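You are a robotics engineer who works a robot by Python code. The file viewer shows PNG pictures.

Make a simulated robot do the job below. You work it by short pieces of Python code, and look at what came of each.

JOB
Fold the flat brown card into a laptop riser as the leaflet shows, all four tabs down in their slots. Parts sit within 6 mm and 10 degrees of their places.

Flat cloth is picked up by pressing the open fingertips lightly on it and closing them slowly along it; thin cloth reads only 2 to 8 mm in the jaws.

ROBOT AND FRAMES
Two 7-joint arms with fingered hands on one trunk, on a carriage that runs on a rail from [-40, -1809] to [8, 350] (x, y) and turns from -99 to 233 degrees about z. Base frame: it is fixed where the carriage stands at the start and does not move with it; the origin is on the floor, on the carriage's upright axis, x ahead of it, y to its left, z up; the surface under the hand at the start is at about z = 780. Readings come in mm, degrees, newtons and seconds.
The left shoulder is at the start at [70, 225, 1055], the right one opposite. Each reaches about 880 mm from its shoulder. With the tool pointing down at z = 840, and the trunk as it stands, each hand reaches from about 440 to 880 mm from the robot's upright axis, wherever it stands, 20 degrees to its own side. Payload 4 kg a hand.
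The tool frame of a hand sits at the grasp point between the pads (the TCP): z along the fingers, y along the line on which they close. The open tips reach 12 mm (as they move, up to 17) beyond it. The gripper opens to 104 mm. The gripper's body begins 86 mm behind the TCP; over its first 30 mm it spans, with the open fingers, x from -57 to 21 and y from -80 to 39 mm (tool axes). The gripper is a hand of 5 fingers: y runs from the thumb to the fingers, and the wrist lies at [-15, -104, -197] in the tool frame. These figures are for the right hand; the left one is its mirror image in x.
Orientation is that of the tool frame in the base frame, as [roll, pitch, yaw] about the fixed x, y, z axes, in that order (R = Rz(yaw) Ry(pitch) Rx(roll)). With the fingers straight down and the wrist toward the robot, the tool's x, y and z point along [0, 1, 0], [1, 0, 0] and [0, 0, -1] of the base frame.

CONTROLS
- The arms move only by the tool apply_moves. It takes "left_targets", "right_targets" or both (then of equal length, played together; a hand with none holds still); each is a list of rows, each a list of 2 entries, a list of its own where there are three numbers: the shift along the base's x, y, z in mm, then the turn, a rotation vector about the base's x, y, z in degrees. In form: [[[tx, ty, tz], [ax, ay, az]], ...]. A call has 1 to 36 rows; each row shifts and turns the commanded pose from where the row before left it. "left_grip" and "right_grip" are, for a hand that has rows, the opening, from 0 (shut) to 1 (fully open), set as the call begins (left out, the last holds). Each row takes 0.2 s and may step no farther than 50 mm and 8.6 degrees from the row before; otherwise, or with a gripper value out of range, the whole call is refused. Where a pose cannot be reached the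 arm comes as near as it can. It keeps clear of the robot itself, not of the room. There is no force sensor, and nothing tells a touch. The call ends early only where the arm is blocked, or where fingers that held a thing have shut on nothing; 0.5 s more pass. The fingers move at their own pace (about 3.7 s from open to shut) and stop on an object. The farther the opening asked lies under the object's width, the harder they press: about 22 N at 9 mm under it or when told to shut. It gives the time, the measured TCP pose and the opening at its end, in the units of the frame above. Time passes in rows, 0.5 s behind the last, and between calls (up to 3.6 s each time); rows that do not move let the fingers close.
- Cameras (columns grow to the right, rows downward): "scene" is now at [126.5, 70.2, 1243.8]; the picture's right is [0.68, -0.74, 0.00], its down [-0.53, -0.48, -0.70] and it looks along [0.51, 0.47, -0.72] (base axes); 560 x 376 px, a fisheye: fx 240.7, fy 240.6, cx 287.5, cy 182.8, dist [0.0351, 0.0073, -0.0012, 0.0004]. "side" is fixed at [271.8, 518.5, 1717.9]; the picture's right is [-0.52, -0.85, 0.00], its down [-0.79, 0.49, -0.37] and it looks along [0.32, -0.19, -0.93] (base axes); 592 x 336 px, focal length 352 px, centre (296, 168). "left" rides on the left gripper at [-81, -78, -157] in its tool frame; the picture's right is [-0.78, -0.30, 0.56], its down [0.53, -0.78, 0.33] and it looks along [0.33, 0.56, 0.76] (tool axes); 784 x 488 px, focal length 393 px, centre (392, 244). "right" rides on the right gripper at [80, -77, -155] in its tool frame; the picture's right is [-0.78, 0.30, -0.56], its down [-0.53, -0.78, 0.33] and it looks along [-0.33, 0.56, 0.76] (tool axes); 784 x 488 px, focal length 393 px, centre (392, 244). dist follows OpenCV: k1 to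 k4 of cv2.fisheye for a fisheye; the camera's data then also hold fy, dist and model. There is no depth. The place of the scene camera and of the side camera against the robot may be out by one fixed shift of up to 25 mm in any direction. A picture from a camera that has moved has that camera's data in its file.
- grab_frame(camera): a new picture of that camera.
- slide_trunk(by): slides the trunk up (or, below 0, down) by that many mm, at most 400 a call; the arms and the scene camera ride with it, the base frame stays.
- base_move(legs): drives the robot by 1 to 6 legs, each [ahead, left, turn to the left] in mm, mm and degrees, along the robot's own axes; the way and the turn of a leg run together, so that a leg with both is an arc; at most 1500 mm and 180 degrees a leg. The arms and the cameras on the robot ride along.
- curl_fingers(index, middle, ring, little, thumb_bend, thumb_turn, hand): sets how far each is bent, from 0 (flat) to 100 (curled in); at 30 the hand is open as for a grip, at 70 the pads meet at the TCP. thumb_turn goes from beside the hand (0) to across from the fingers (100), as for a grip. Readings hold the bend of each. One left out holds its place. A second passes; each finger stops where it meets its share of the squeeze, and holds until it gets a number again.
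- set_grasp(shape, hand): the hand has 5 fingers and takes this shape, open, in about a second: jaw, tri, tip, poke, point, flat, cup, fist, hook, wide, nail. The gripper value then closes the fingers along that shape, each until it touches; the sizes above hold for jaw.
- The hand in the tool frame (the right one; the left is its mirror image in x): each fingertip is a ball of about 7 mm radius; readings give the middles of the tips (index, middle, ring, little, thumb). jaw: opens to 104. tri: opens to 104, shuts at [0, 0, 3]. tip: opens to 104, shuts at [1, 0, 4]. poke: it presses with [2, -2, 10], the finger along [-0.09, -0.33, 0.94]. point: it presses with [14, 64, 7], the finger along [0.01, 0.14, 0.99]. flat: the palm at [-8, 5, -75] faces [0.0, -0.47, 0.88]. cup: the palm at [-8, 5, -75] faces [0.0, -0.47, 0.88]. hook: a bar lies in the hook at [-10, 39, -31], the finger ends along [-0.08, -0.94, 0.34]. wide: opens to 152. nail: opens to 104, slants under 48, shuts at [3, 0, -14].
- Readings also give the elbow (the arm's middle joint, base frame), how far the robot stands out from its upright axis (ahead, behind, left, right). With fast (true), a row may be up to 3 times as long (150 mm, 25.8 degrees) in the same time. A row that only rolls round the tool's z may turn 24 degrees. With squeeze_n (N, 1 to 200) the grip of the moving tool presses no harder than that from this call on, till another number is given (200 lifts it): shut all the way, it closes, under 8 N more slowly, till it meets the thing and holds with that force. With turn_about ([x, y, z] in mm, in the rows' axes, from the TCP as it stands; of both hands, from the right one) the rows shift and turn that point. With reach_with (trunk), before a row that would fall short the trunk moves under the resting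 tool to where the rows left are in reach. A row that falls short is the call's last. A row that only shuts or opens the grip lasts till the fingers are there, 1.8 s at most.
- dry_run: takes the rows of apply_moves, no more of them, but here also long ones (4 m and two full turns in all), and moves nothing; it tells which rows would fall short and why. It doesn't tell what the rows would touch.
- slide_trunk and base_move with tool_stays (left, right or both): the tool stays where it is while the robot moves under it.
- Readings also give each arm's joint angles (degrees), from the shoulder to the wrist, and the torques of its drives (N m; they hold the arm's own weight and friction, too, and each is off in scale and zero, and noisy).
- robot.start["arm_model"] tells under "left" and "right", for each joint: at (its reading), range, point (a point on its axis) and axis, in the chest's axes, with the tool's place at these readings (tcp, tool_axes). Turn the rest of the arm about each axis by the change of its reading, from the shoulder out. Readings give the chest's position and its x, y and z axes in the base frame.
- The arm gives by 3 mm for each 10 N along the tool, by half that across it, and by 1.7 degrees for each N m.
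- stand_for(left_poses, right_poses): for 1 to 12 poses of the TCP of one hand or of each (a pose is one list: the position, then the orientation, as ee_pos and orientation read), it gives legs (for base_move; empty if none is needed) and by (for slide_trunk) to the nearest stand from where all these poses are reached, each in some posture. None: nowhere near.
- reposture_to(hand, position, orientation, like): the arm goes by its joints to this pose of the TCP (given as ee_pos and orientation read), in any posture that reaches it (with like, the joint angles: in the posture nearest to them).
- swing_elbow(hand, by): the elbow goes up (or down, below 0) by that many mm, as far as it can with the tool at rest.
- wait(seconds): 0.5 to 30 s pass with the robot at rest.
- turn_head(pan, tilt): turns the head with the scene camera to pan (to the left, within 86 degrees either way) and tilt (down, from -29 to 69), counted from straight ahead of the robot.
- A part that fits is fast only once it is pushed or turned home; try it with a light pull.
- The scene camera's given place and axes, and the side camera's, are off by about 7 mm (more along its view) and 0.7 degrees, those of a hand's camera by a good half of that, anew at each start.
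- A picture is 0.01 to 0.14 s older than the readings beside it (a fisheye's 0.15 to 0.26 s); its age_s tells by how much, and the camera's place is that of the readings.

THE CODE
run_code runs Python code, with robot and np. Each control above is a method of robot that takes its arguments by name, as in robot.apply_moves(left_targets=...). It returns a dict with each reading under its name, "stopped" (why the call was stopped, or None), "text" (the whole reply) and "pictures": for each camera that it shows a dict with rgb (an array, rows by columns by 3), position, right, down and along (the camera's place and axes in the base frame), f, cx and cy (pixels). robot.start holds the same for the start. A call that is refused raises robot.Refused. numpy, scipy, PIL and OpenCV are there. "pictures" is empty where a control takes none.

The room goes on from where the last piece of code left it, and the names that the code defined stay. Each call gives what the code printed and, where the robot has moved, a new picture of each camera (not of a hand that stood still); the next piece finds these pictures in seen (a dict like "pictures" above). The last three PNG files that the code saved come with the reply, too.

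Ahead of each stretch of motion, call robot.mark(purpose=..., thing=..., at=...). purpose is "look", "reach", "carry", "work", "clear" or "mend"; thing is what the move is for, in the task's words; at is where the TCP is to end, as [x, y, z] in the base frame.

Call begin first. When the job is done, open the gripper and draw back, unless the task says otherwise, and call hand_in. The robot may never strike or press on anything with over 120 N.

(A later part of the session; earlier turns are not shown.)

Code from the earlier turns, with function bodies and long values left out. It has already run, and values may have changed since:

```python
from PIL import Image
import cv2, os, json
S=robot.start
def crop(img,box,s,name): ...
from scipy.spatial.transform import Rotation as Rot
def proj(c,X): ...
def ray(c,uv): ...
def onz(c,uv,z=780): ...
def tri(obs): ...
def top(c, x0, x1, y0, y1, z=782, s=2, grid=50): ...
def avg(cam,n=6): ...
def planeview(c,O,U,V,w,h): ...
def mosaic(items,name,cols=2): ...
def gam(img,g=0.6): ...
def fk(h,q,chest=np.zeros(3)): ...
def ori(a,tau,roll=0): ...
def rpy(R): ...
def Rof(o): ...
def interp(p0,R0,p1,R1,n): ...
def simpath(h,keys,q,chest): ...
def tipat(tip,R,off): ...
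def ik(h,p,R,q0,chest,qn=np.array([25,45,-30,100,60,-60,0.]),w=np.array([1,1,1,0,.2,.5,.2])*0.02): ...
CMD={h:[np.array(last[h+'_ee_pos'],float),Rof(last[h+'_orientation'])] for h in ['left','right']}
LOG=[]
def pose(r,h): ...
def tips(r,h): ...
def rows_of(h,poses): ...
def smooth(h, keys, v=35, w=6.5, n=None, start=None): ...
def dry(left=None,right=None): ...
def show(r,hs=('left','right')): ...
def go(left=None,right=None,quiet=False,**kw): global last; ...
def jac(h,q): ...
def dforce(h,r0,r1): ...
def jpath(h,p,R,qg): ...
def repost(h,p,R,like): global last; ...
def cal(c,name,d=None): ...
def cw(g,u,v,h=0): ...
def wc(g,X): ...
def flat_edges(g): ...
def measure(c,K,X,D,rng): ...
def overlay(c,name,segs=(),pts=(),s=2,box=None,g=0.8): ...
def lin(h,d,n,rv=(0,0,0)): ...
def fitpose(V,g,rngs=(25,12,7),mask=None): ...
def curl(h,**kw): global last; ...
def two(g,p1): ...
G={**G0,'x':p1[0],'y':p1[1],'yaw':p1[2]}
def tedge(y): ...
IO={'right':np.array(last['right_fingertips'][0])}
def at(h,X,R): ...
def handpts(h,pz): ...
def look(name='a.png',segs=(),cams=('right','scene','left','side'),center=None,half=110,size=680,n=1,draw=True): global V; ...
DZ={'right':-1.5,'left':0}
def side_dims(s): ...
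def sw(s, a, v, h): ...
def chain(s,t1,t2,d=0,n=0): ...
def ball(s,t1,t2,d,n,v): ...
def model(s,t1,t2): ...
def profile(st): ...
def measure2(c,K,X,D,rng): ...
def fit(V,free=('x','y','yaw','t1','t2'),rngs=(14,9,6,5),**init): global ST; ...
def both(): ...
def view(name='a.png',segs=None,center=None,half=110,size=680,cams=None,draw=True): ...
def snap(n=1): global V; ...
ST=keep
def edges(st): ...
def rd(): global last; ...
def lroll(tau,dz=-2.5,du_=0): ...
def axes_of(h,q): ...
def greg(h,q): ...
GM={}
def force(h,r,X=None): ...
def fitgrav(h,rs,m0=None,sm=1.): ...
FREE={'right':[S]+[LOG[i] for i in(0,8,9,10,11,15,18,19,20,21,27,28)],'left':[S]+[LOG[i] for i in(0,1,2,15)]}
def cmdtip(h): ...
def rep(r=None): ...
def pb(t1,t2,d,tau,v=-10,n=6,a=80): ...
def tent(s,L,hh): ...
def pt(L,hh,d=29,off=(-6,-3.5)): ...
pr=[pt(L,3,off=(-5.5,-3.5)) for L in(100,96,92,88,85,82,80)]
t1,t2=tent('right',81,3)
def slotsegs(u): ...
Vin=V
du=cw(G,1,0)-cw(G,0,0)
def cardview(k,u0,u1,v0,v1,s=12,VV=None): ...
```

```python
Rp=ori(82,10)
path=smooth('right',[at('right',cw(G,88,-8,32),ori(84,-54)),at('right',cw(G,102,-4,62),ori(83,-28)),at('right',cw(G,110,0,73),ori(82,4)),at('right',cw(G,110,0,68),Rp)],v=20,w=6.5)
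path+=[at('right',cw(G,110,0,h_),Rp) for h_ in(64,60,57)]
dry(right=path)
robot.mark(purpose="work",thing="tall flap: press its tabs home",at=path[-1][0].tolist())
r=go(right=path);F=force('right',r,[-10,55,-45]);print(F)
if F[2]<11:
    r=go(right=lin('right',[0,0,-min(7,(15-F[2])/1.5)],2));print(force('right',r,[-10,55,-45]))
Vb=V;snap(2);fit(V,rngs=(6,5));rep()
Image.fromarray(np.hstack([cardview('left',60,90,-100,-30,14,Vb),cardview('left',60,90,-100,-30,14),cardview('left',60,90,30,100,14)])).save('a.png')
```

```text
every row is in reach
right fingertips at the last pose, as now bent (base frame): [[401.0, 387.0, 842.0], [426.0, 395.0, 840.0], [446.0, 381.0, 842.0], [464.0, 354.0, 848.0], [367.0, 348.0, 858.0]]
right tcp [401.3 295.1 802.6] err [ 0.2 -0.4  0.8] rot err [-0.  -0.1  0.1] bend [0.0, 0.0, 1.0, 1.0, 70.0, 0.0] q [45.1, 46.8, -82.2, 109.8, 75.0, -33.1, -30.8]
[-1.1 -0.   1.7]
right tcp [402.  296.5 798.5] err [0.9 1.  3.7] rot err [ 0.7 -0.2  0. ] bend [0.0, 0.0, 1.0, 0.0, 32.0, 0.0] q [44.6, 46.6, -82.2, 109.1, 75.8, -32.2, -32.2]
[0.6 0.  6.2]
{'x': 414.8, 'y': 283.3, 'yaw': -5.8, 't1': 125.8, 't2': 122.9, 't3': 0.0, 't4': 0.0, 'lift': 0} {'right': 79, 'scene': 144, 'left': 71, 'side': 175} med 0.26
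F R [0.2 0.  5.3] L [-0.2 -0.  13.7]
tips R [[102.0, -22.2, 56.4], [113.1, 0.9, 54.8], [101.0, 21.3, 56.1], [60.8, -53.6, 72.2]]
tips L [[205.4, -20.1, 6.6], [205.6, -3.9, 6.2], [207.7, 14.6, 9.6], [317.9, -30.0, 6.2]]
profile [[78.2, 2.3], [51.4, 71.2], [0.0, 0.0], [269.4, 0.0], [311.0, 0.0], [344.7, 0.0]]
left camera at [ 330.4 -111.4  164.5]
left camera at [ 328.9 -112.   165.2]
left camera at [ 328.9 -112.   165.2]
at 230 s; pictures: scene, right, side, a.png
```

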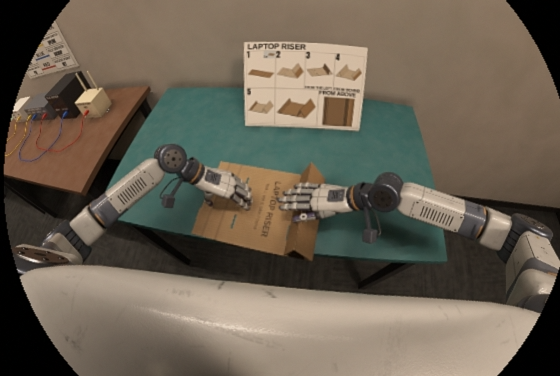

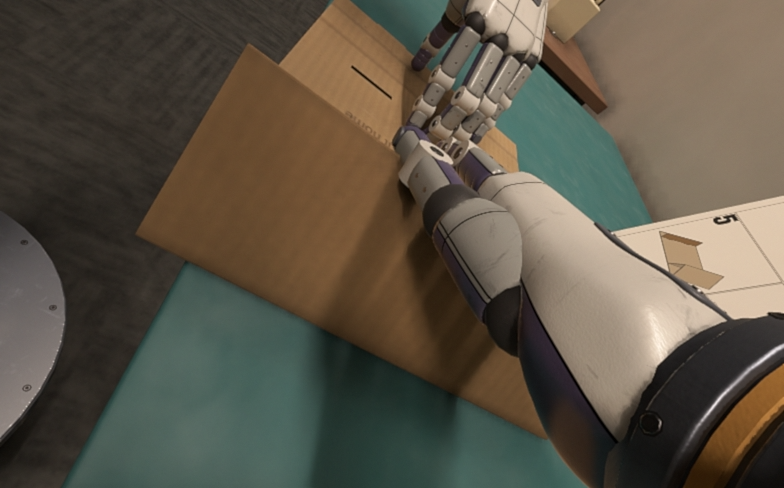

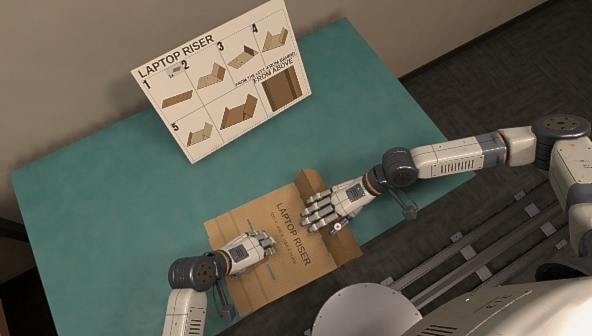

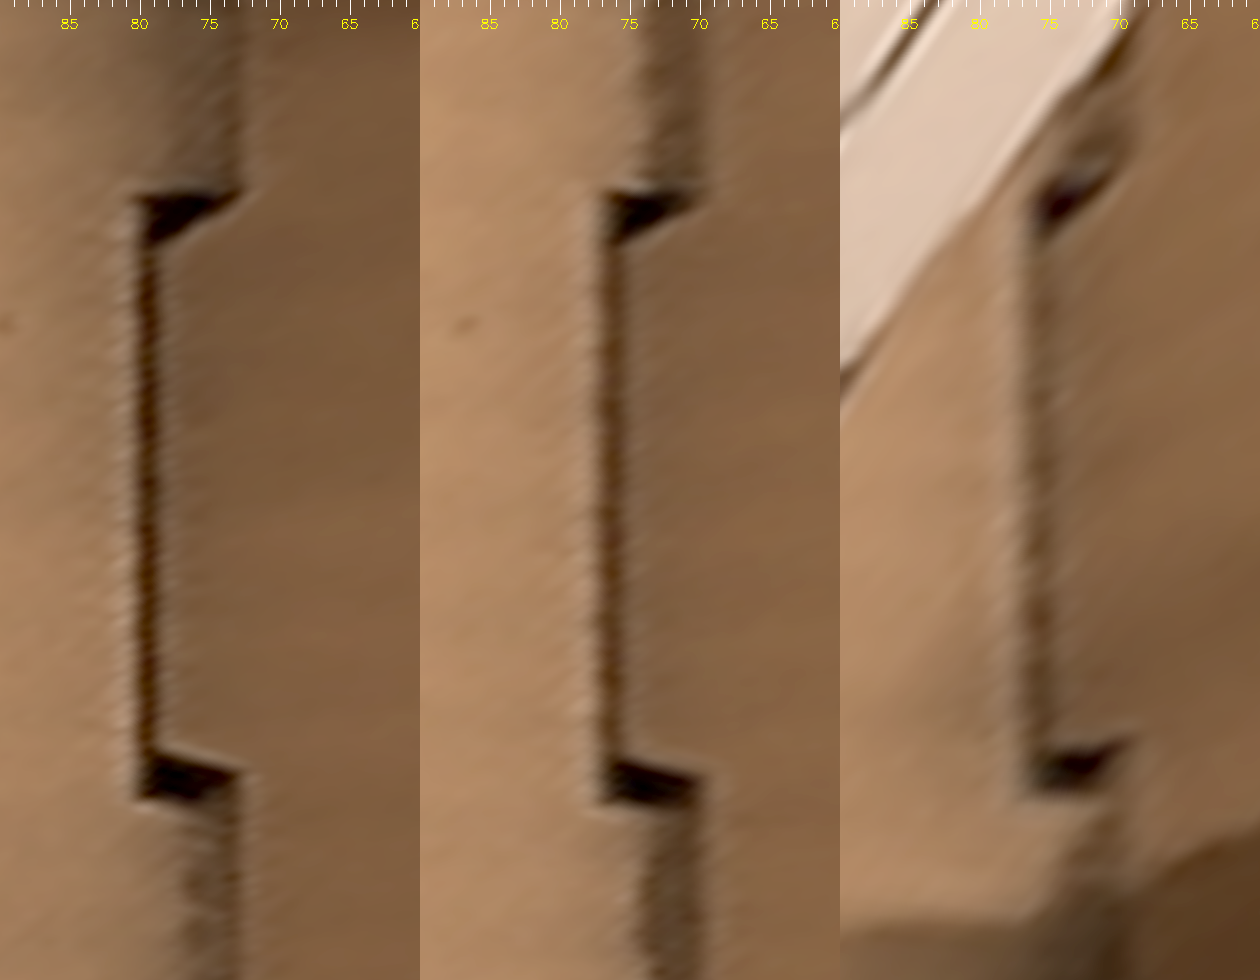

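```python
r=go(right=lin('right',[0,0,-5],2));print(force('right',r,[-10,55,-45]))
snap(2);fit(V,rngs=(6,5));rep()
Image.fromarray(np.hstack([cardview('left',60,90,-100,-30,14,Vb),cardview('left',60,90,-100,-30,14),cardview('left',218,248,-100,-30,14)])).save('a.png')
```

```text
right tcp [401.5 298.4 797.1] err [0.4 2.9 7.3] rot err [ 1.2  0.4 -0.1] bend [0.0, 0.0, 1.0, 1.0, 70.0, 0.0] q [44.3, 46.2, -82.2, 108.2, 77.2, -31.9, -33.2]
[ 1.3  0.1 11.9]
{'x': 415.2, 'y': 283.6, 'yaw': -5.6, 't1': 126.6, 't2': 122.3, 't3': 0.0, 't4': 0.0, 'lift': 0} {'right': 79, 'scene': 143, 'left': 70, 'side': 174} med 0.28
F R [ 0.8  0.4 10.2] L [-0.7  0.5 13.3]
tips R [[103.3, -22.4, 55.7], [114.3, 0.7, 54.0], [102.2, 21.1, 54.9], [62.1, -53.2, 73.7]]
tips L [[205.2, -19.9, 6.9], [205.4, -3.7, 6.5], [207.4, 14.8, 10.0], [317.8, -29.4, 6.3]]
profile [[78.9, 1.6], [52.3, 70.5], [0.0, 0.0], [269.4, 0.0], [311.0, 0.0], [344.7, 0.0]]
left camera at [ 330.4 -111.   164.5]
left camera at [ 329.4 -112.7  165.5]
left camera at [ 329.4 -112.7  165.5]
at 237 s; pictures: scene, side, a.png
```

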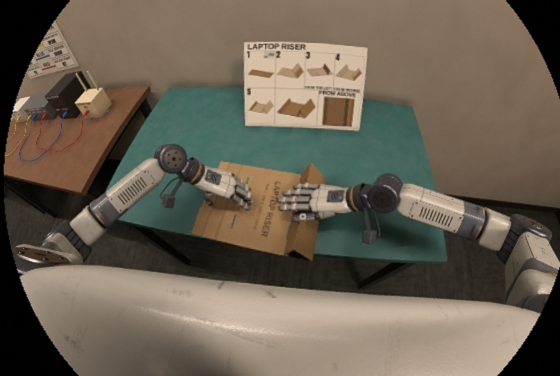

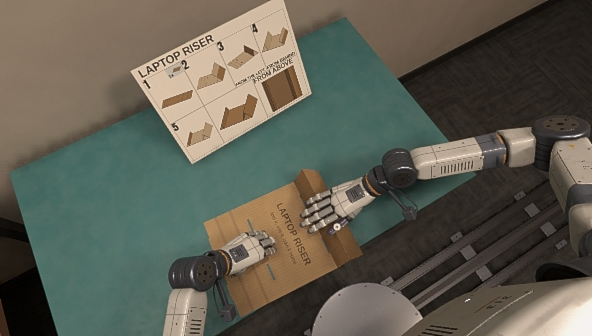

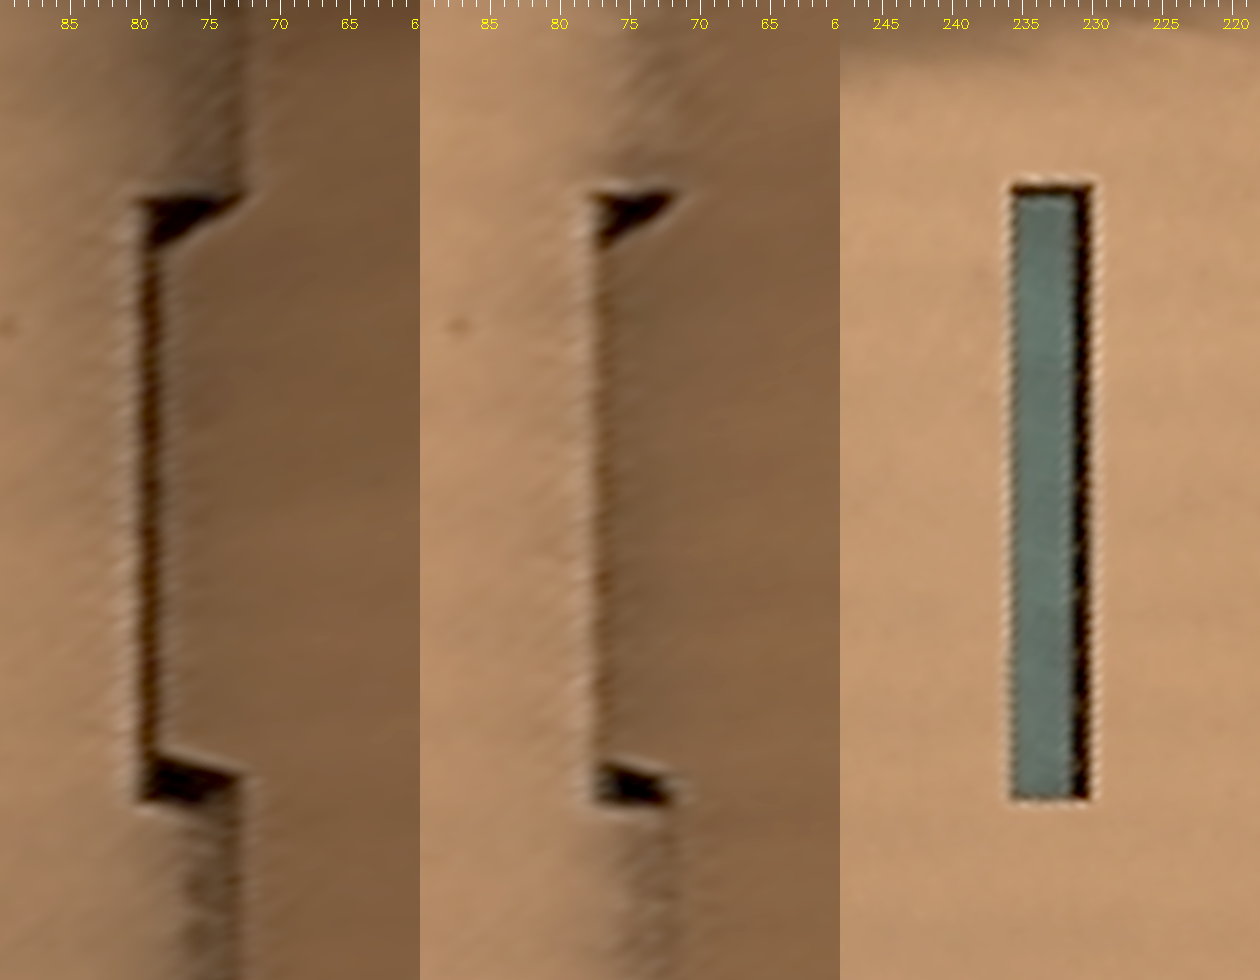

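```python
Vc=V
r=go(right=lin('right',[0,0,-4.5],2));print(force('right',r,[-10,55,-45]))
snap(2);rep()
Image.fromarray(np.hstack([cardview('left',60,90,-100,-30,14,Vc),cardview('left',60,90,-100,-30,14),cardview('left',60,90,30,100,14)])).save('a.png')
```

```text
right tcp [399.7 300.2 797. ] err [-1.4  4.7 11.7] rot err [1.8 0.6 0.1] bend [0.0, 0.0, 1.0, 1.0, 70.0, 0.0] q [44.1, 46.1, -82.3, 108.0, 78.2, -31.3, -34.3]
[ 2.7 -2.3 17.6]
F R [ 2.1 -1.5 15. ] L [-0.8  1.3 12.4]
tips R [[104.4, -24.5, 56.6], [115.5, -1.5, 54.9], [103.4, 19.0, 55.6], [62.8, -51.6, 73.2]]
tips L [[205.1, -20.1, 6.3], [205.3, -3.9, 6.0], [207.3, 14.6, 9.6], [318.6, -30.2, 5.9]]
profile [[78.9, 1.6], [52.3, 70.5], [0.0, 0.0], [269.4, 0.0], [311.0, 0.0], [344.7, 0.0]]
left camera at [ 329.4 -112.7  165.5]
left camera at [ 327.7 -110.9  164.6]
left camera at [ 327.7 -110.9  164.6]
at 244 s; pictures: scene, side, a.png
```

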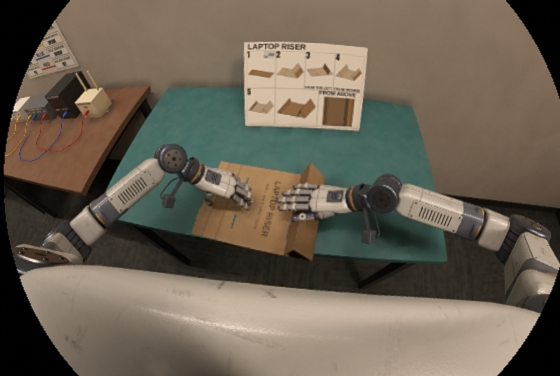

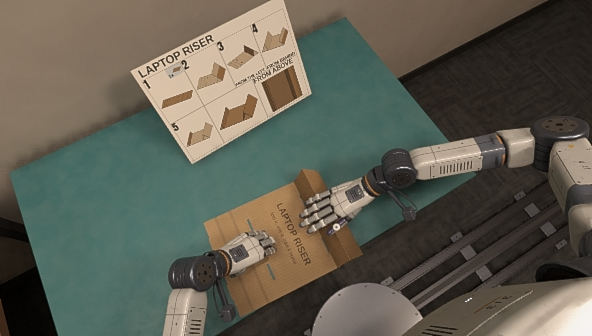

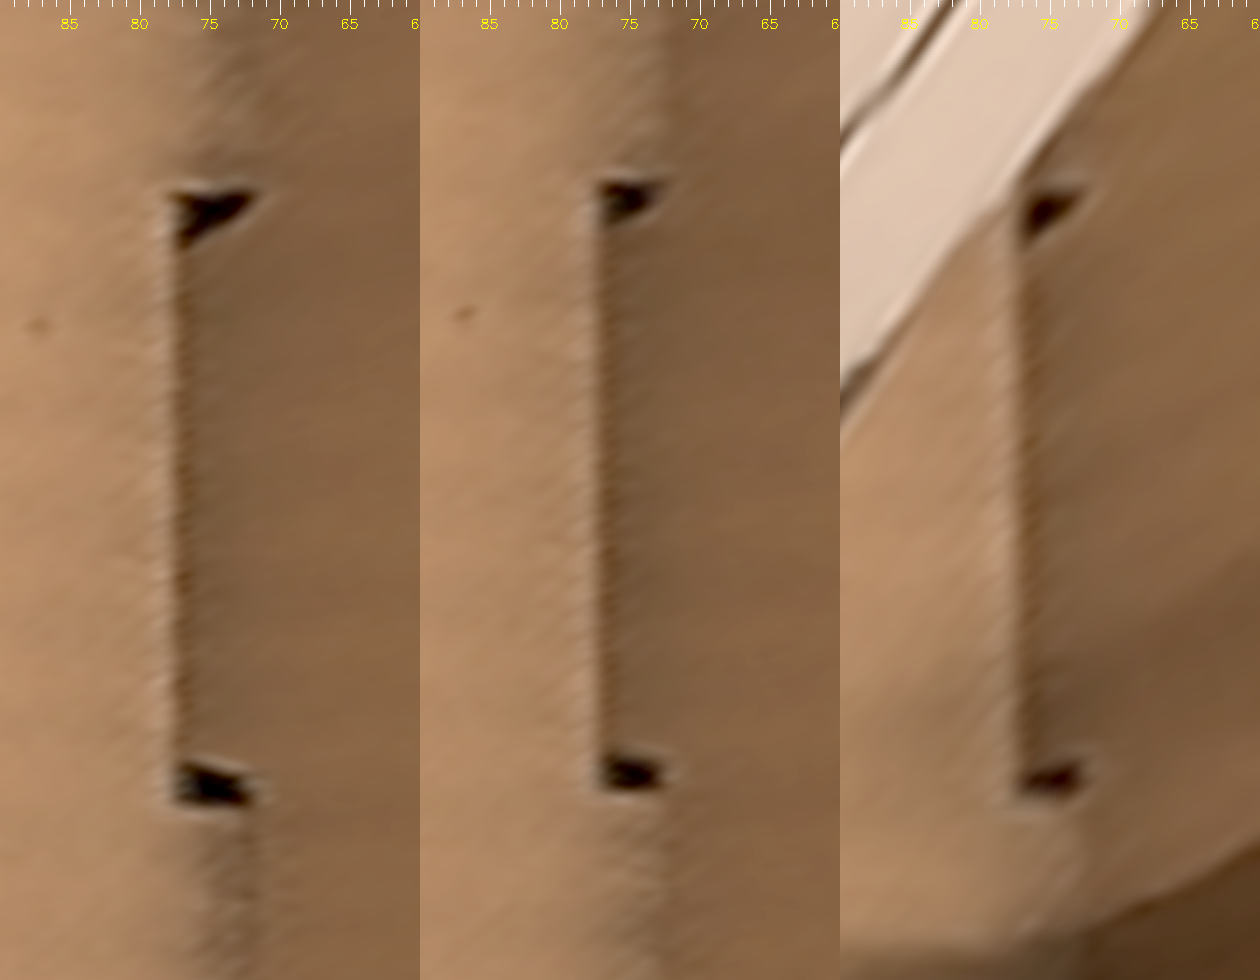

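```python
Vd=V
JO=np.array([-10.7,58.6,4.5])
RRh=ori(84,-15)
up=tipat(cw(G,122,-40,78),RRh,JO)
robot.mark(purpose="clear",thing="tall ridge of the riser",at=up[0].tolist())
path=smooth('right',[(CMD['right'][0]+[0,0,30],CMD['right'][1]),up],v=16,w=5)
r=go(right=path);FREE['right'].append(r)
r=robot.set_grasp(shape='jaw',hand='right');last=r;LOG.append(r);IO['right']=JO
snap(2);fit(V,rngs=(6,5))
Image.fromarray(np.hstack([cardview('left',60,90,-100,-30,14,Vd),cardview('left',60,90,-100,-30,14),cardview('left',60,90,30,100,14)])).save('a.png')
print(CMD['left'][0])
```

```text
right tcp [370.2 355.1 881.5] err [-0.7  0.2  0.7] rot err [ 0.2 -0.4  0.2] bend [0.0, 0.0, 1.0, 1.0, 70.0, 0.0] q [60.1, 26.2, -83.9, 116.7, 60.9, -72.9, 3.7]
{'x': 415.5, 'y': 283.0, 'yaw': -5.6, 't1': 127.3, 't2': 123.6, 't3': 0.0, 't4': 0.0, 'lift': 0} {'right': 116, 'scene': 110, 'left': 63, 'side': 177} med 0.42
left camera at [ 328.2 -111.1  164.6]
left camera at [ 328.8 -112.3  166.3]
left camera at [ 328.8 -112.3  166.3]
[418.1 547.8 785.6]
at 252 s; pictures: scene, right, side, a.png
```

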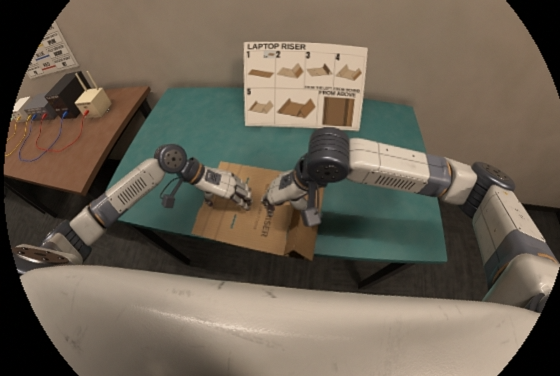

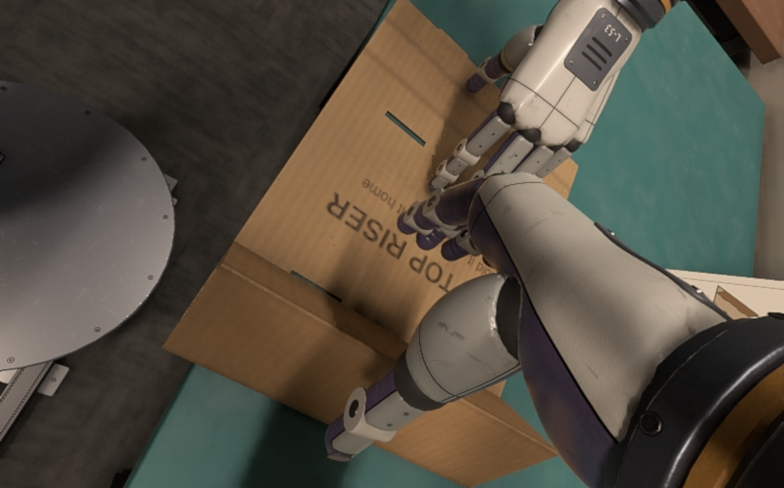

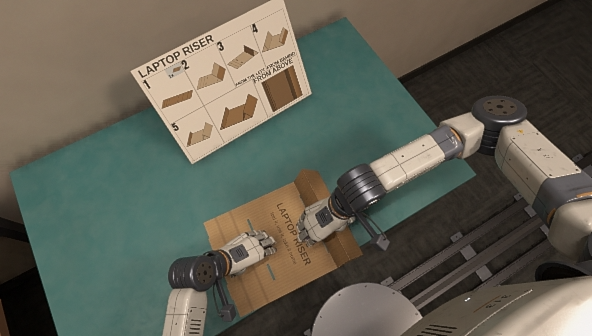

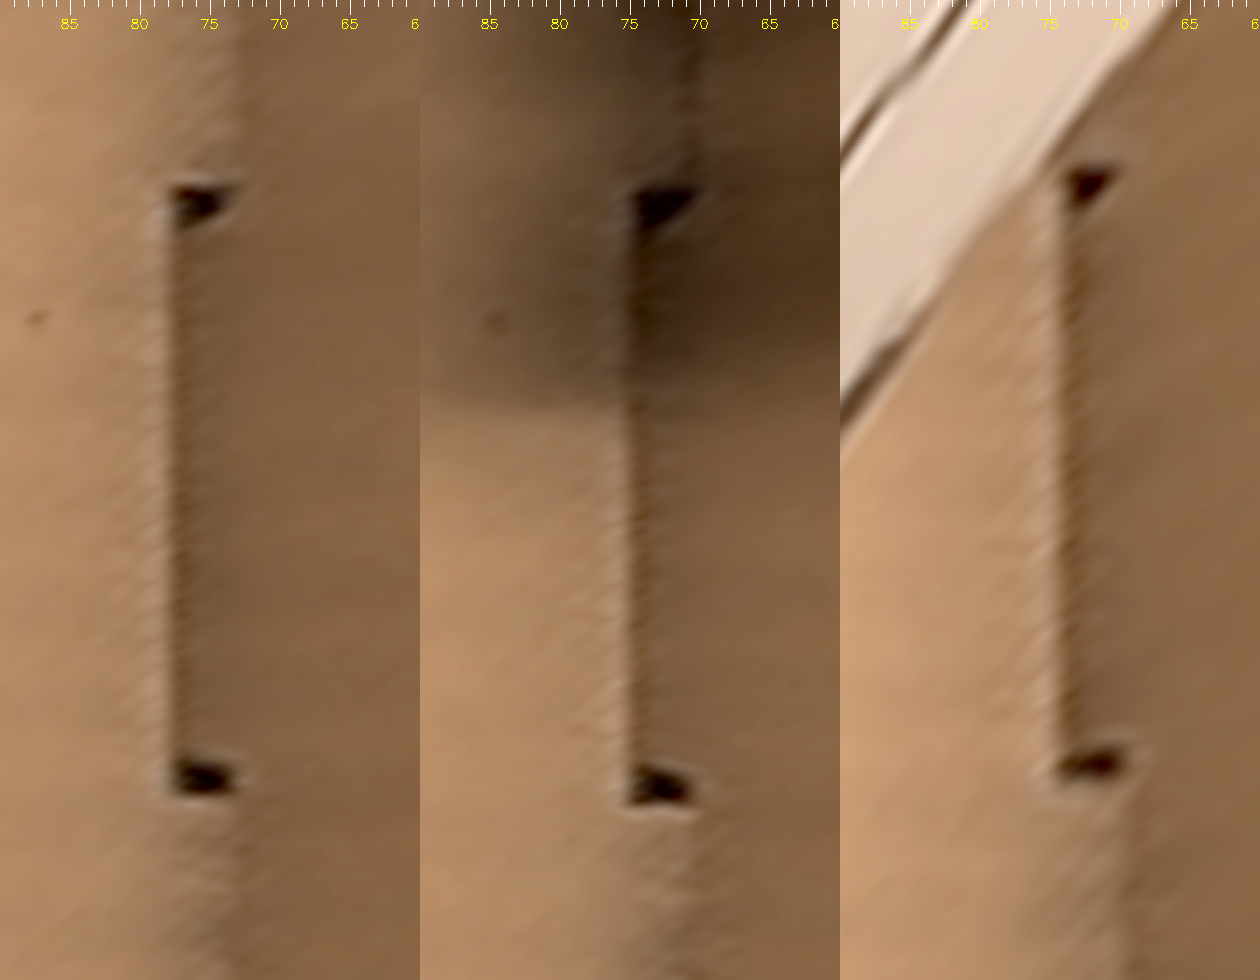

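```python
p,R=CMD['left'];tg=(np.array([p[0]-46,p[1]+18,789.]),Rot.from_euler('z',8.7,degrees=True).as_matrix()@R)
robot.mark(purpose="work",thing="card: slide its left end over the table edge",at=tg[0].tolist())
path=[(np.array([p[0],p[1],789.]),R)];path+=smooth('left',[tg],v=7,start=path[0])
r=go(left=path)
snap();fit(V,free=('x','y','yaw'),x=411,y=298,yaw=2,rngs=(25,14,9,6));rep()
ul=G['B']+G['w2']+G['f2'];c=cw(G,ul,-130);print(c,tedge(c[1]));view(center=cw(G,200,-40,0),half=220)
```

```text
left tcp [374.3 563.5 794. ] err [ 2.2 -2.3  5. ] rot err [-0.8 -0.5  0.3] bend [31.0, 29.0, 30.0, 30.0, 33.0, 97.0] q [4.5, 58.7, -32.8, 113.5, 80.4, -54.5, -54.0]
{'x': 409.2, 'y': 288.6, 'yaw': -4.5, 't1': 127.3, 't2': 123.6, 't3': 0.0, 't4': 0.0, 'lift': 0} {'right': 118, 'scene': 111, 'left': 67, 'side': 178} med 0.36
F R [-0.5 -0.1  0.1] L [-1.5  2.7  7.4]
tips R [[118.0, -47.4, 78.3], [117.6, -30.3, 77.5], [120.2, -14.7, 80.5], [4.1, -44.0, 109.1]]
tips L [[214.3, -47.0, 8.7], [216.5, -30.6, 7.8], [221.2, -12.9, 11.7], [328.7, -72.1, 7.9]]
profile [[77.4, -0.0], [53.3, 69.8], [0.0, 0.0], [269.4, 0.0], [311.0, 0.0], [344.7, 0.0]]
[306.7 642.5 783.3] [315.7 642.5 780.8]
at 258 s; pictures: scene, left, side, a.png
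```

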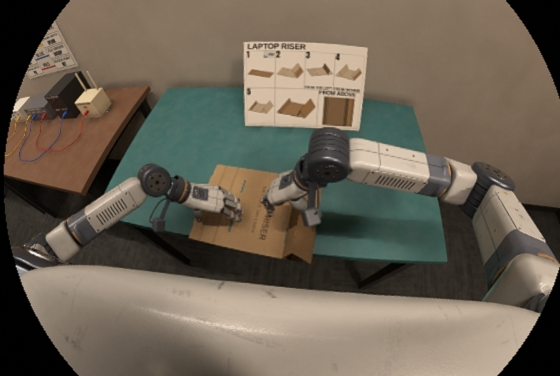

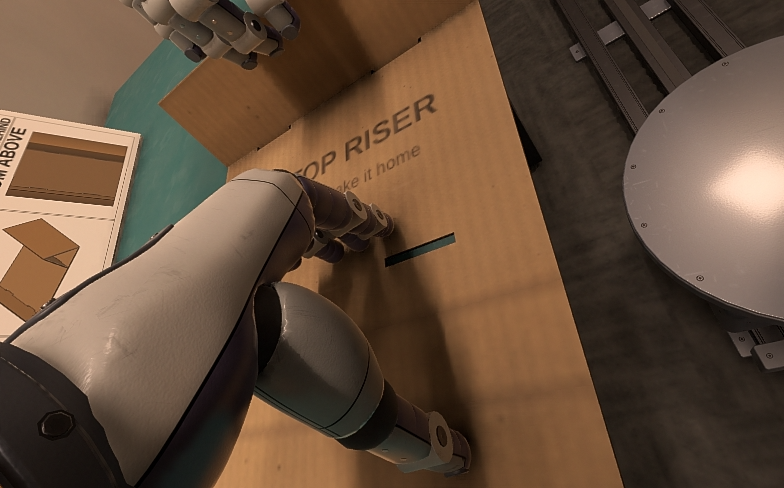

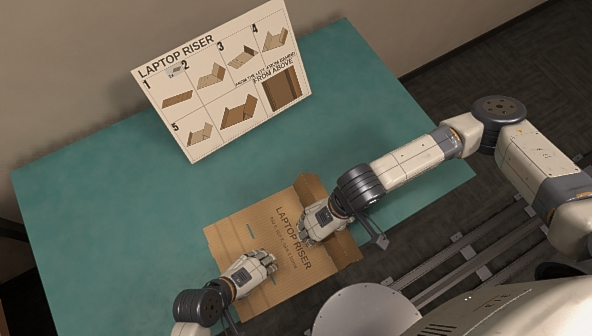

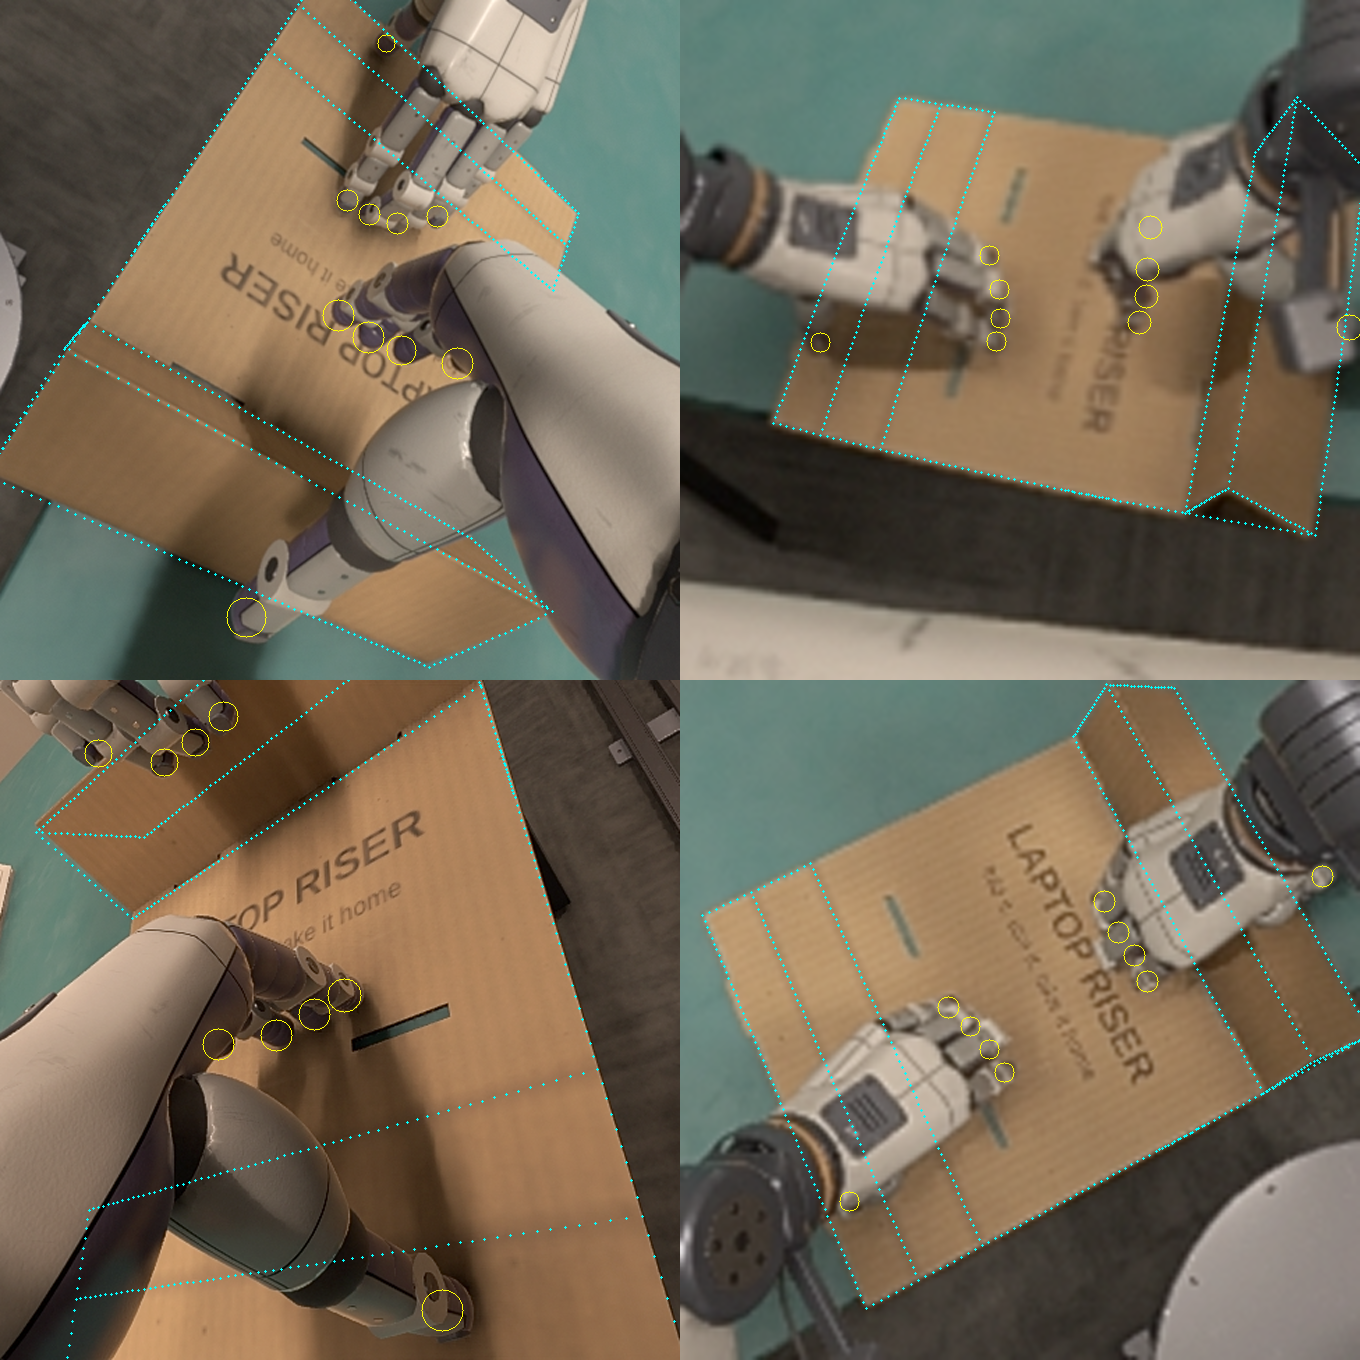

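```python
def RLf(th,yaw=23.5):
    vd=cw(G,0,1)-cw(G,0,0);return Rot.from_rotvec(vd*np.radians(th)).as_matrix()@ori(G['yaw']-90+yaw,28)
IO['left']=np.array([11.,105.6,-20.5])
tg=at('left',cw(G,322,5,42),RLf(45));print(wc(G,tg[0]+np.array(S['left_fingertips'])@tg[1].T))
path=smooth('left',[(CMD['left'][0]+[0,3,22],CMD['left'][1]),tg],v=24,w=5)
G_=dict(G);G.update(x=395,yaw=0)
chk=[at('left',cw(G,322,5,5),RLf(45)),at('left',cw(G,365,-118,-15),RLf(25)),at('left',cw(G,333,-118,-15),RLf(25)),at('left',cw(G,275,-25,70),RLf(35)),at('left',cw(G,205,-25,35),RLf(70)),at('left',cw(G,200,-25,8),RLf(82)),at('left',cw(G,232,-25,8),RLf(82))]
G.update(G_)
dry(left=path+chk)
robot.mark(purpose="mend",thing="card: slide its left end over the table edge",at=tg[0].tolist())
r=go(left=path);FREE['left'].append(r)
r=robot.set_grasp(shape='flat',hand='left');last=r;LOG.append(r)
```

```text
[[367.4 -23.4  26.7]
 [372.   -6.7  30.4]
 [375.    8.9  38.5]
 [375.1  17.4  62. ]
 [475.4 -59.9  57.8]]
every row is in reach
left fingertips at the last pose, as now bent (base frame): [[341.0, 567.0, 808.0], [358.0, 568.0, 812.0], [373.0, 565.0, 821.0], [382.0, 552.0, 839.0], [305.0, 633.0, 897.0]]
left tcp [405.5 712.7 830.2] err [1.5 1.4 1.6] rot err [0.  0.2 0. ] bend [31.0, 30.0, 30.0, 30.0, 34.0, 97.0] q [-3.3, 79.3, -26.3, 116.7, 72.5, -42.5, -51.1]
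at 264 s; pictures: scene, left, side
```

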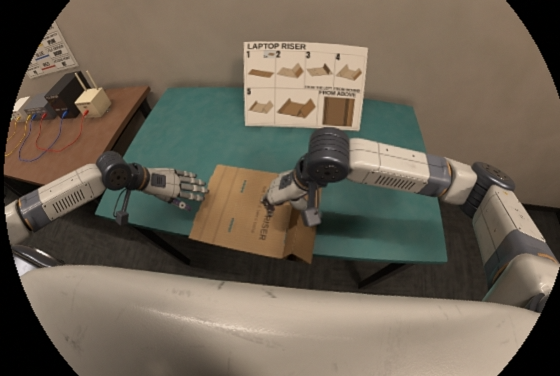

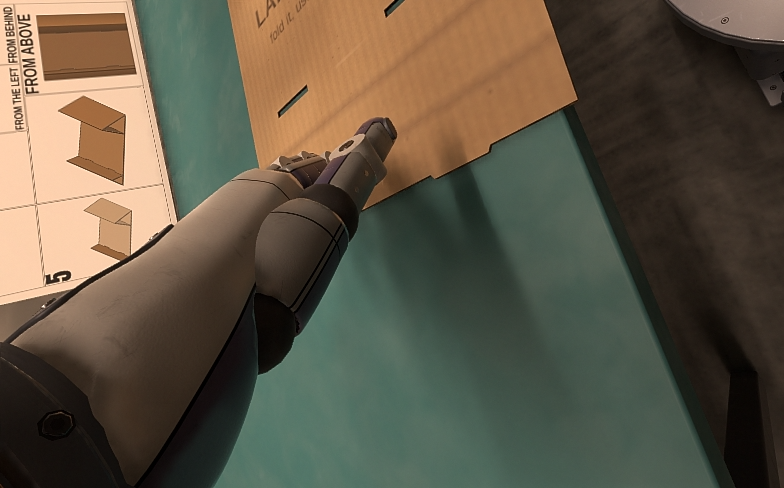

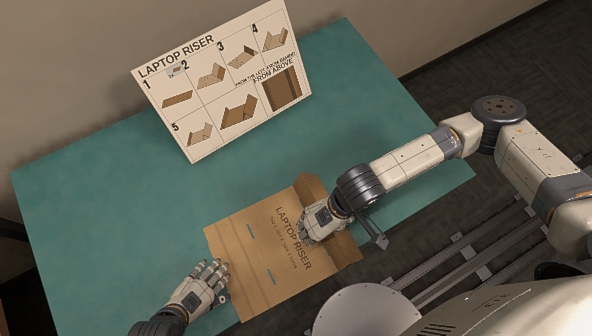

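```python
Rd=CMD['left'][1]
r=go(left=smooth('left',[at('left',cw(G,322,5,10),Rd)],v=12));rL0=r;FREE['left'].append(r);print(r['left_fingertips'],wc(G,tips(r,'left')))
fitgrav('left',FREE['left'],GM['right'][:5],.05)
p0=at('left',cw(G,322,5,1),Rd);tg=at('left',cw(G,322,5,1)+[-43,10,0],Rot.from_euler('z',5,degrees=True).as_matrix()@Rd)
robot.mark(purpose="work",thing="card: slide its left end over the table edge",at=tg[0].tolist())
r=go(left=interp(*CMD['left'],*p0,3)+smooth('left',[tg],v=7,start=p0))
snap();fit(V,free=('x','y','yaw'),x=392,y=298,yaw=0,rngs=(25,14,9,6));rep()
c=cw(G,ul,-130);print(c,tedge(c[1]));view(center=cw(G,200,-40,0),half=220)
```

```text
left tcp [404.9 713.1 797.1] err [0.9 1.8 0.5] rot err [0.  0.2 0. ] bend [1.0, 0.0, 0.0, 1.0, 70.0, 0.0] q [-3.2, 74.9, -28.4, 113.1, 69.6, -42.0, -53.2]
[[-12.4, 93.8, -21.5], [11.1, 106.5, -20.1], [32.0, 97.9, -24.1], [54.7, 73.8, -34.6], [-40.2, 56.7, -47.8]] [[327.6 -20.    7.6]
 [323.2   6.3   9.8]
 [335.6  21.7  21.4]
 [360.5  32.1  43.4]
 [344.9 -63.4  33.3]]
left [2.67, -0.5, 2.56, -0.1, 0.01, -0.08, -0.05, -0.05, 0.12, 0.01, -0.02, 0.0, -0.12, 0.51, -0.52, 0.13, 0.25, -0.1, 0.1] 1.0374136793896394
left tcp [353.1 716.8 789.9] err [ 0.9 -1.   2.3] rot err [-1.  -0.5  0.1] bend [0.0, 0.0, 0.0, 0.0, 70.0, 0.0] q [-16.9, 85.3, -27.9, 119.2, 59.2, -26.4, -35.6]
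{'x': 399.1, 'y': 294.4, 'yaw': -0.6, 't1': 127.3, 't2': 123.6, 't3': 0.0, 't4': 0.0, 'lift': 0} {'right': 115, 'scene': 135, 'left': 58, 'side': 185} med 0.26
F R [-0.2  0.  -0.2] L [-2.4  2.8  4.5]
tips R [[115.3, -28.9, 78.1], [113.9, -11.9, 77.3], [115.4, 3.8, 80.3], [1.6, -33.2, 109.1]]
tips L [[324.4, -29.4, 4.3], [323.1, -4.3, 4.9], [336.0, 10.8, 16.5], [343.8, -74.7, 27.1]]
profile [[77.4, -0.0], [53.3, 69.8], [0.0, 0.0], [269.4, 0.0], [311.0, 0.0], [344.7, 0.0]]
[272.5 640.4 783.3] [315.6 640.4 780.8]
at 273 s; pictures: scene, left, side, a.png
```

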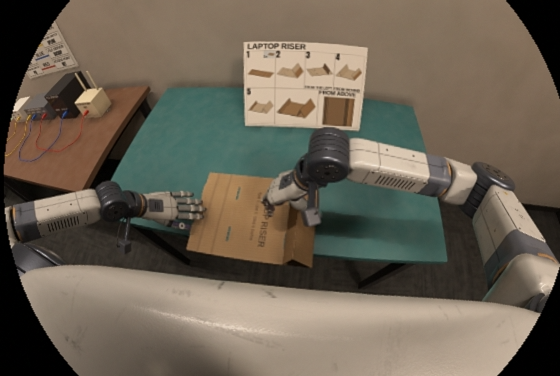

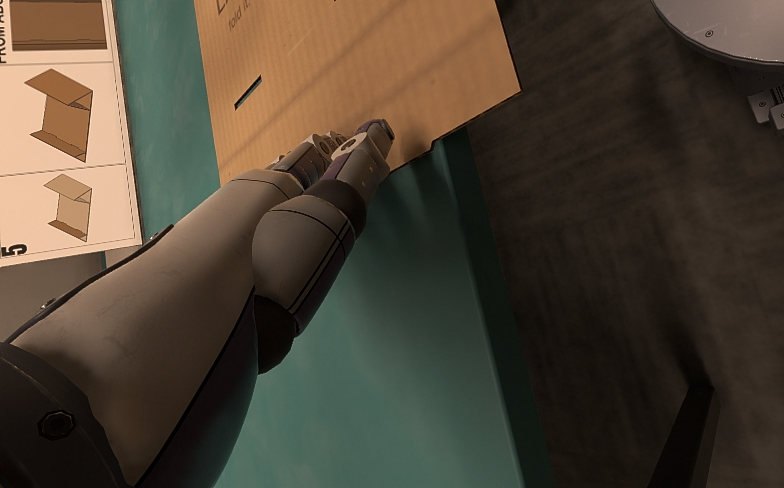

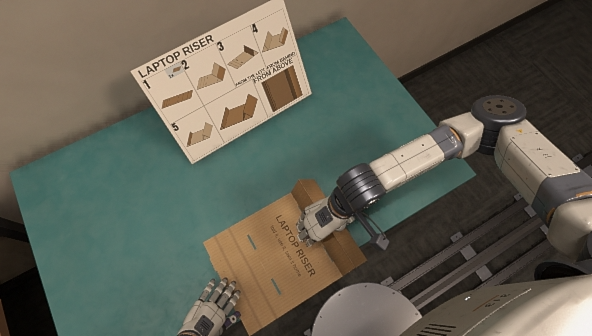

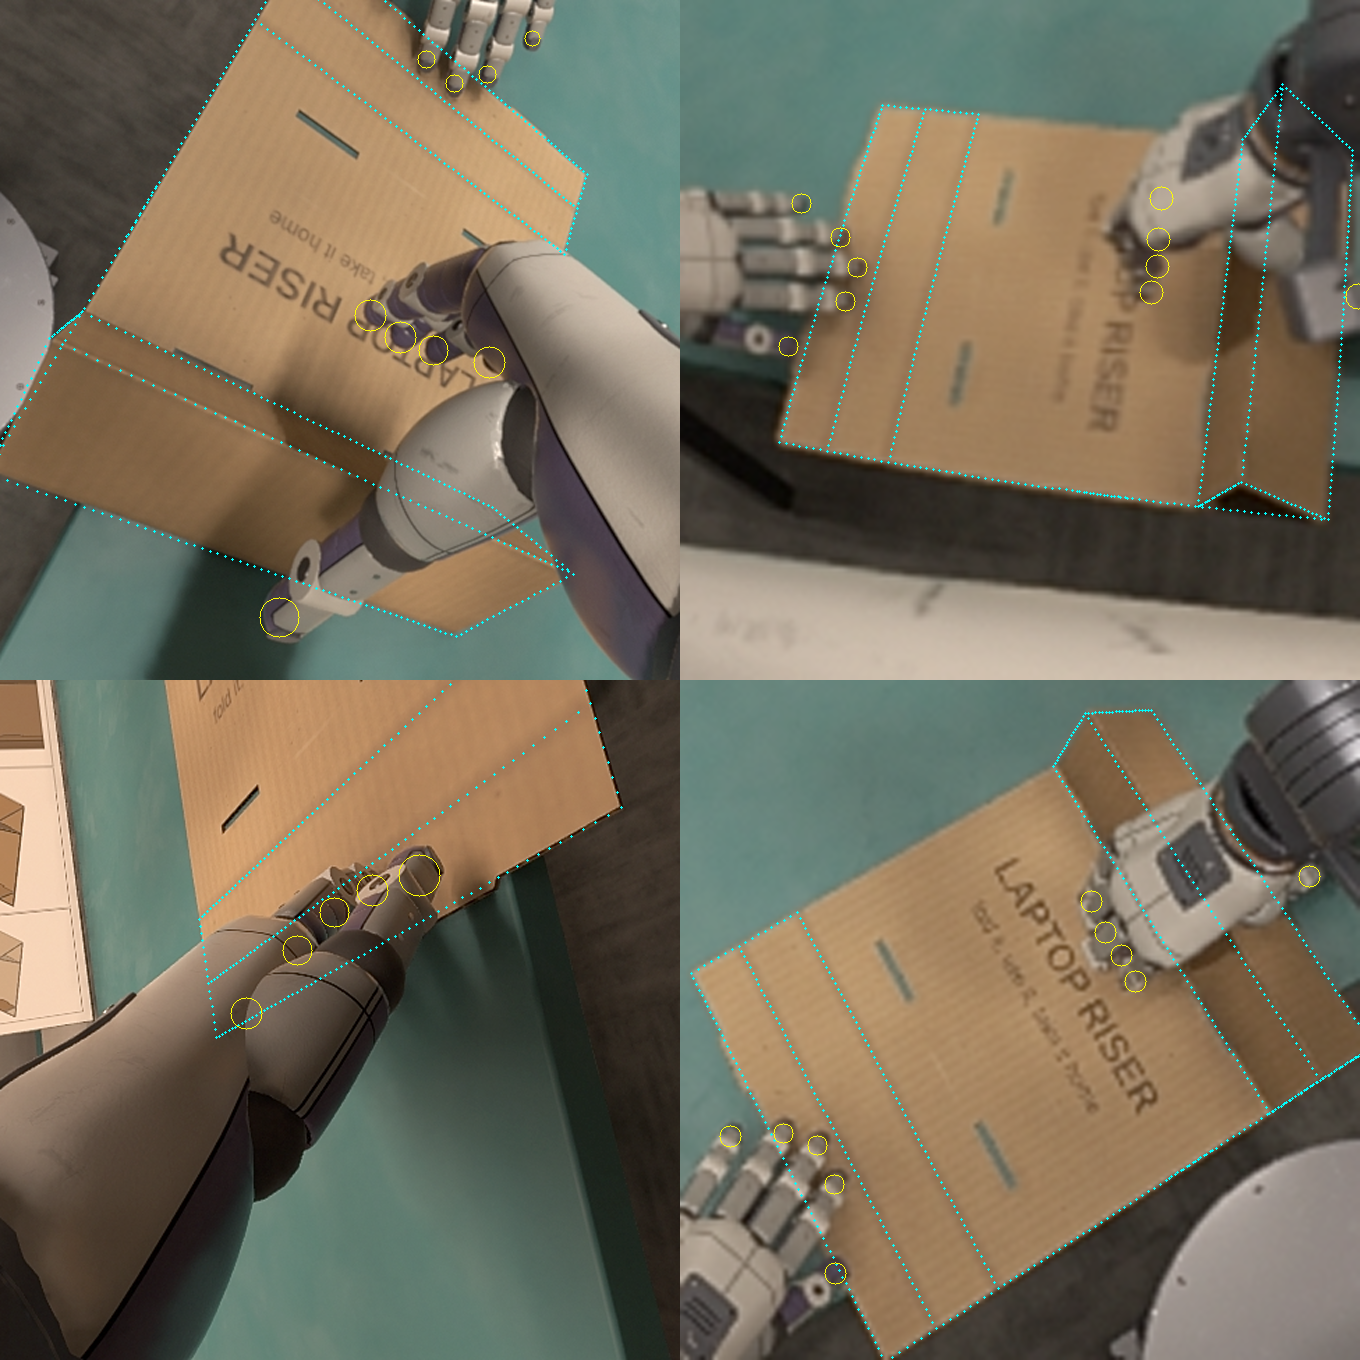

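```python
DZ['left']=-1.3
RRh=ori(G['yaw']+88,-15,-3)
pl=smooth('left',[at('left',cw(G,330,-12,22),RLf(43)),at('left',cw(G,368,-112,18),RLf(29)),at('left',cw(G,364,-119,-14),RLf(28))],v=16,w=4)
n=len(pl)
pr=smooth('right',[at('right',cw(G,120,-14,14),RRh)],n=n-4)+[at('right',cw(G,120,-14,h_),RRh) for h_ in(9,5,1.5,-1.5)]
def pl_(t3,t4,d,th,v=-10,n=6): return at('left',ball('left',t3,t4,d,n,v),RLf(th))
dry(left=pl+[at('left',cw(G,335,-119,-19),RLf(28)),pl_(40,5,9,25,-90),pl_(90,5,9,35),pl_(155,5,9,70),at('left',cw(G,200,-10,8),RLf(82)),at('left',cw(G,232,-10,8),RLf(82))],right=pr+[pr[-1]]*6)
robot.mark(purpose="reach",thing="left end of the card (low wall and flap)",at=pl[-1][0].tolist())
r=go(left=pl,right=pr);FREE['left'].append(r)
def rep(r=None):
    r=r or last;print('F R',force('right',r),'L',force('left',r,[0,101,-22]));print('tips R',wc(G,tips(r,'right'))[[0,1,2,4]].round(1).tolist());print('tips L',wc(G,tips(r,'left'))[[0,1,2,3]].round(1).tolist());print('profile',profile(ST).round(1).tolist(),'cmd L',cmdtip('left'))
snap();fit(V,free=('x','y','yaw'),rngs=(9,6));rep();view(center=cw(G,335,-100,0),half=80)
```

```text
every row is in reach
left fingertips at the last pose, as now bent (base frame): [[367.0, 528.0, 792.0], [390.0, 527.0, 790.0], [407.0, 529.0, 807.0], [418.0, 534.0, 840.0], [322.0, 531.0, 822.0]]
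right fingertips at the last pose, as now bent (base frame): [[369.0, 416.0, 782.0], [386.0, 415.0, 782.0], [402.0, 416.0, 787.0], [417.0, 418.0, 807.0], [369.0, 302.0, 814.0]]
left tcp [239.1 756.7 742.1] err [-2.2  1.1 -1.4] rot err [ 0.2 -0.3 -0.1] bend [0.0, 0.0, 0.0, 1.0, 70.0, 0.0] q [-43.0, 29.0, 32.6, 106.6, 83.6, -72.5, -102.6]
right tcp [372.4 362.1 806.5] err [0.3 2.4 5.8] rot err [ 1.7 -0.5  0.2] bend [30.0, 32.0, 30.0, 30.0, 16.0, 97.0] q [54.3, 25.4, -89.6, 110.2, 52.0, -63.5, -1.9]
{'x': 399.2, 'y': 296.9, 'yaw': 0.2, 't1': 127.3, 't2': 123.6, 't3': 0.0, 't4': 0.0, 'lift': 0} {'right': 104, 'scene': 167, 'left': 90, 'side': 194} med 0.33
F R [-1.7 -1.7 14.6] L [ 0.5 -0.3 -0.1]
tips R [[121.4, -28.4, 6.7], [118.2, -11.8, 8.4], [121.4, 3.8, 11.7], [7.5, -30.1, 35.2]]
tips L [[365.3, -141.1, -16.8], [363.3, -116.0, -15.9], [378.3, -100.4, -8.2], [406.7, -88.6, 7.9]]
profile [[77.4, -0.0], [53.3, 69.8], [0.0, 0.0], [269.4, 0.0], [311.0, 0.0], [344.7, 0.0]] cmd L [ 363.1 -114.1  -14. ]
at 282 s; pictures: scene, right, left, side, a.png
```

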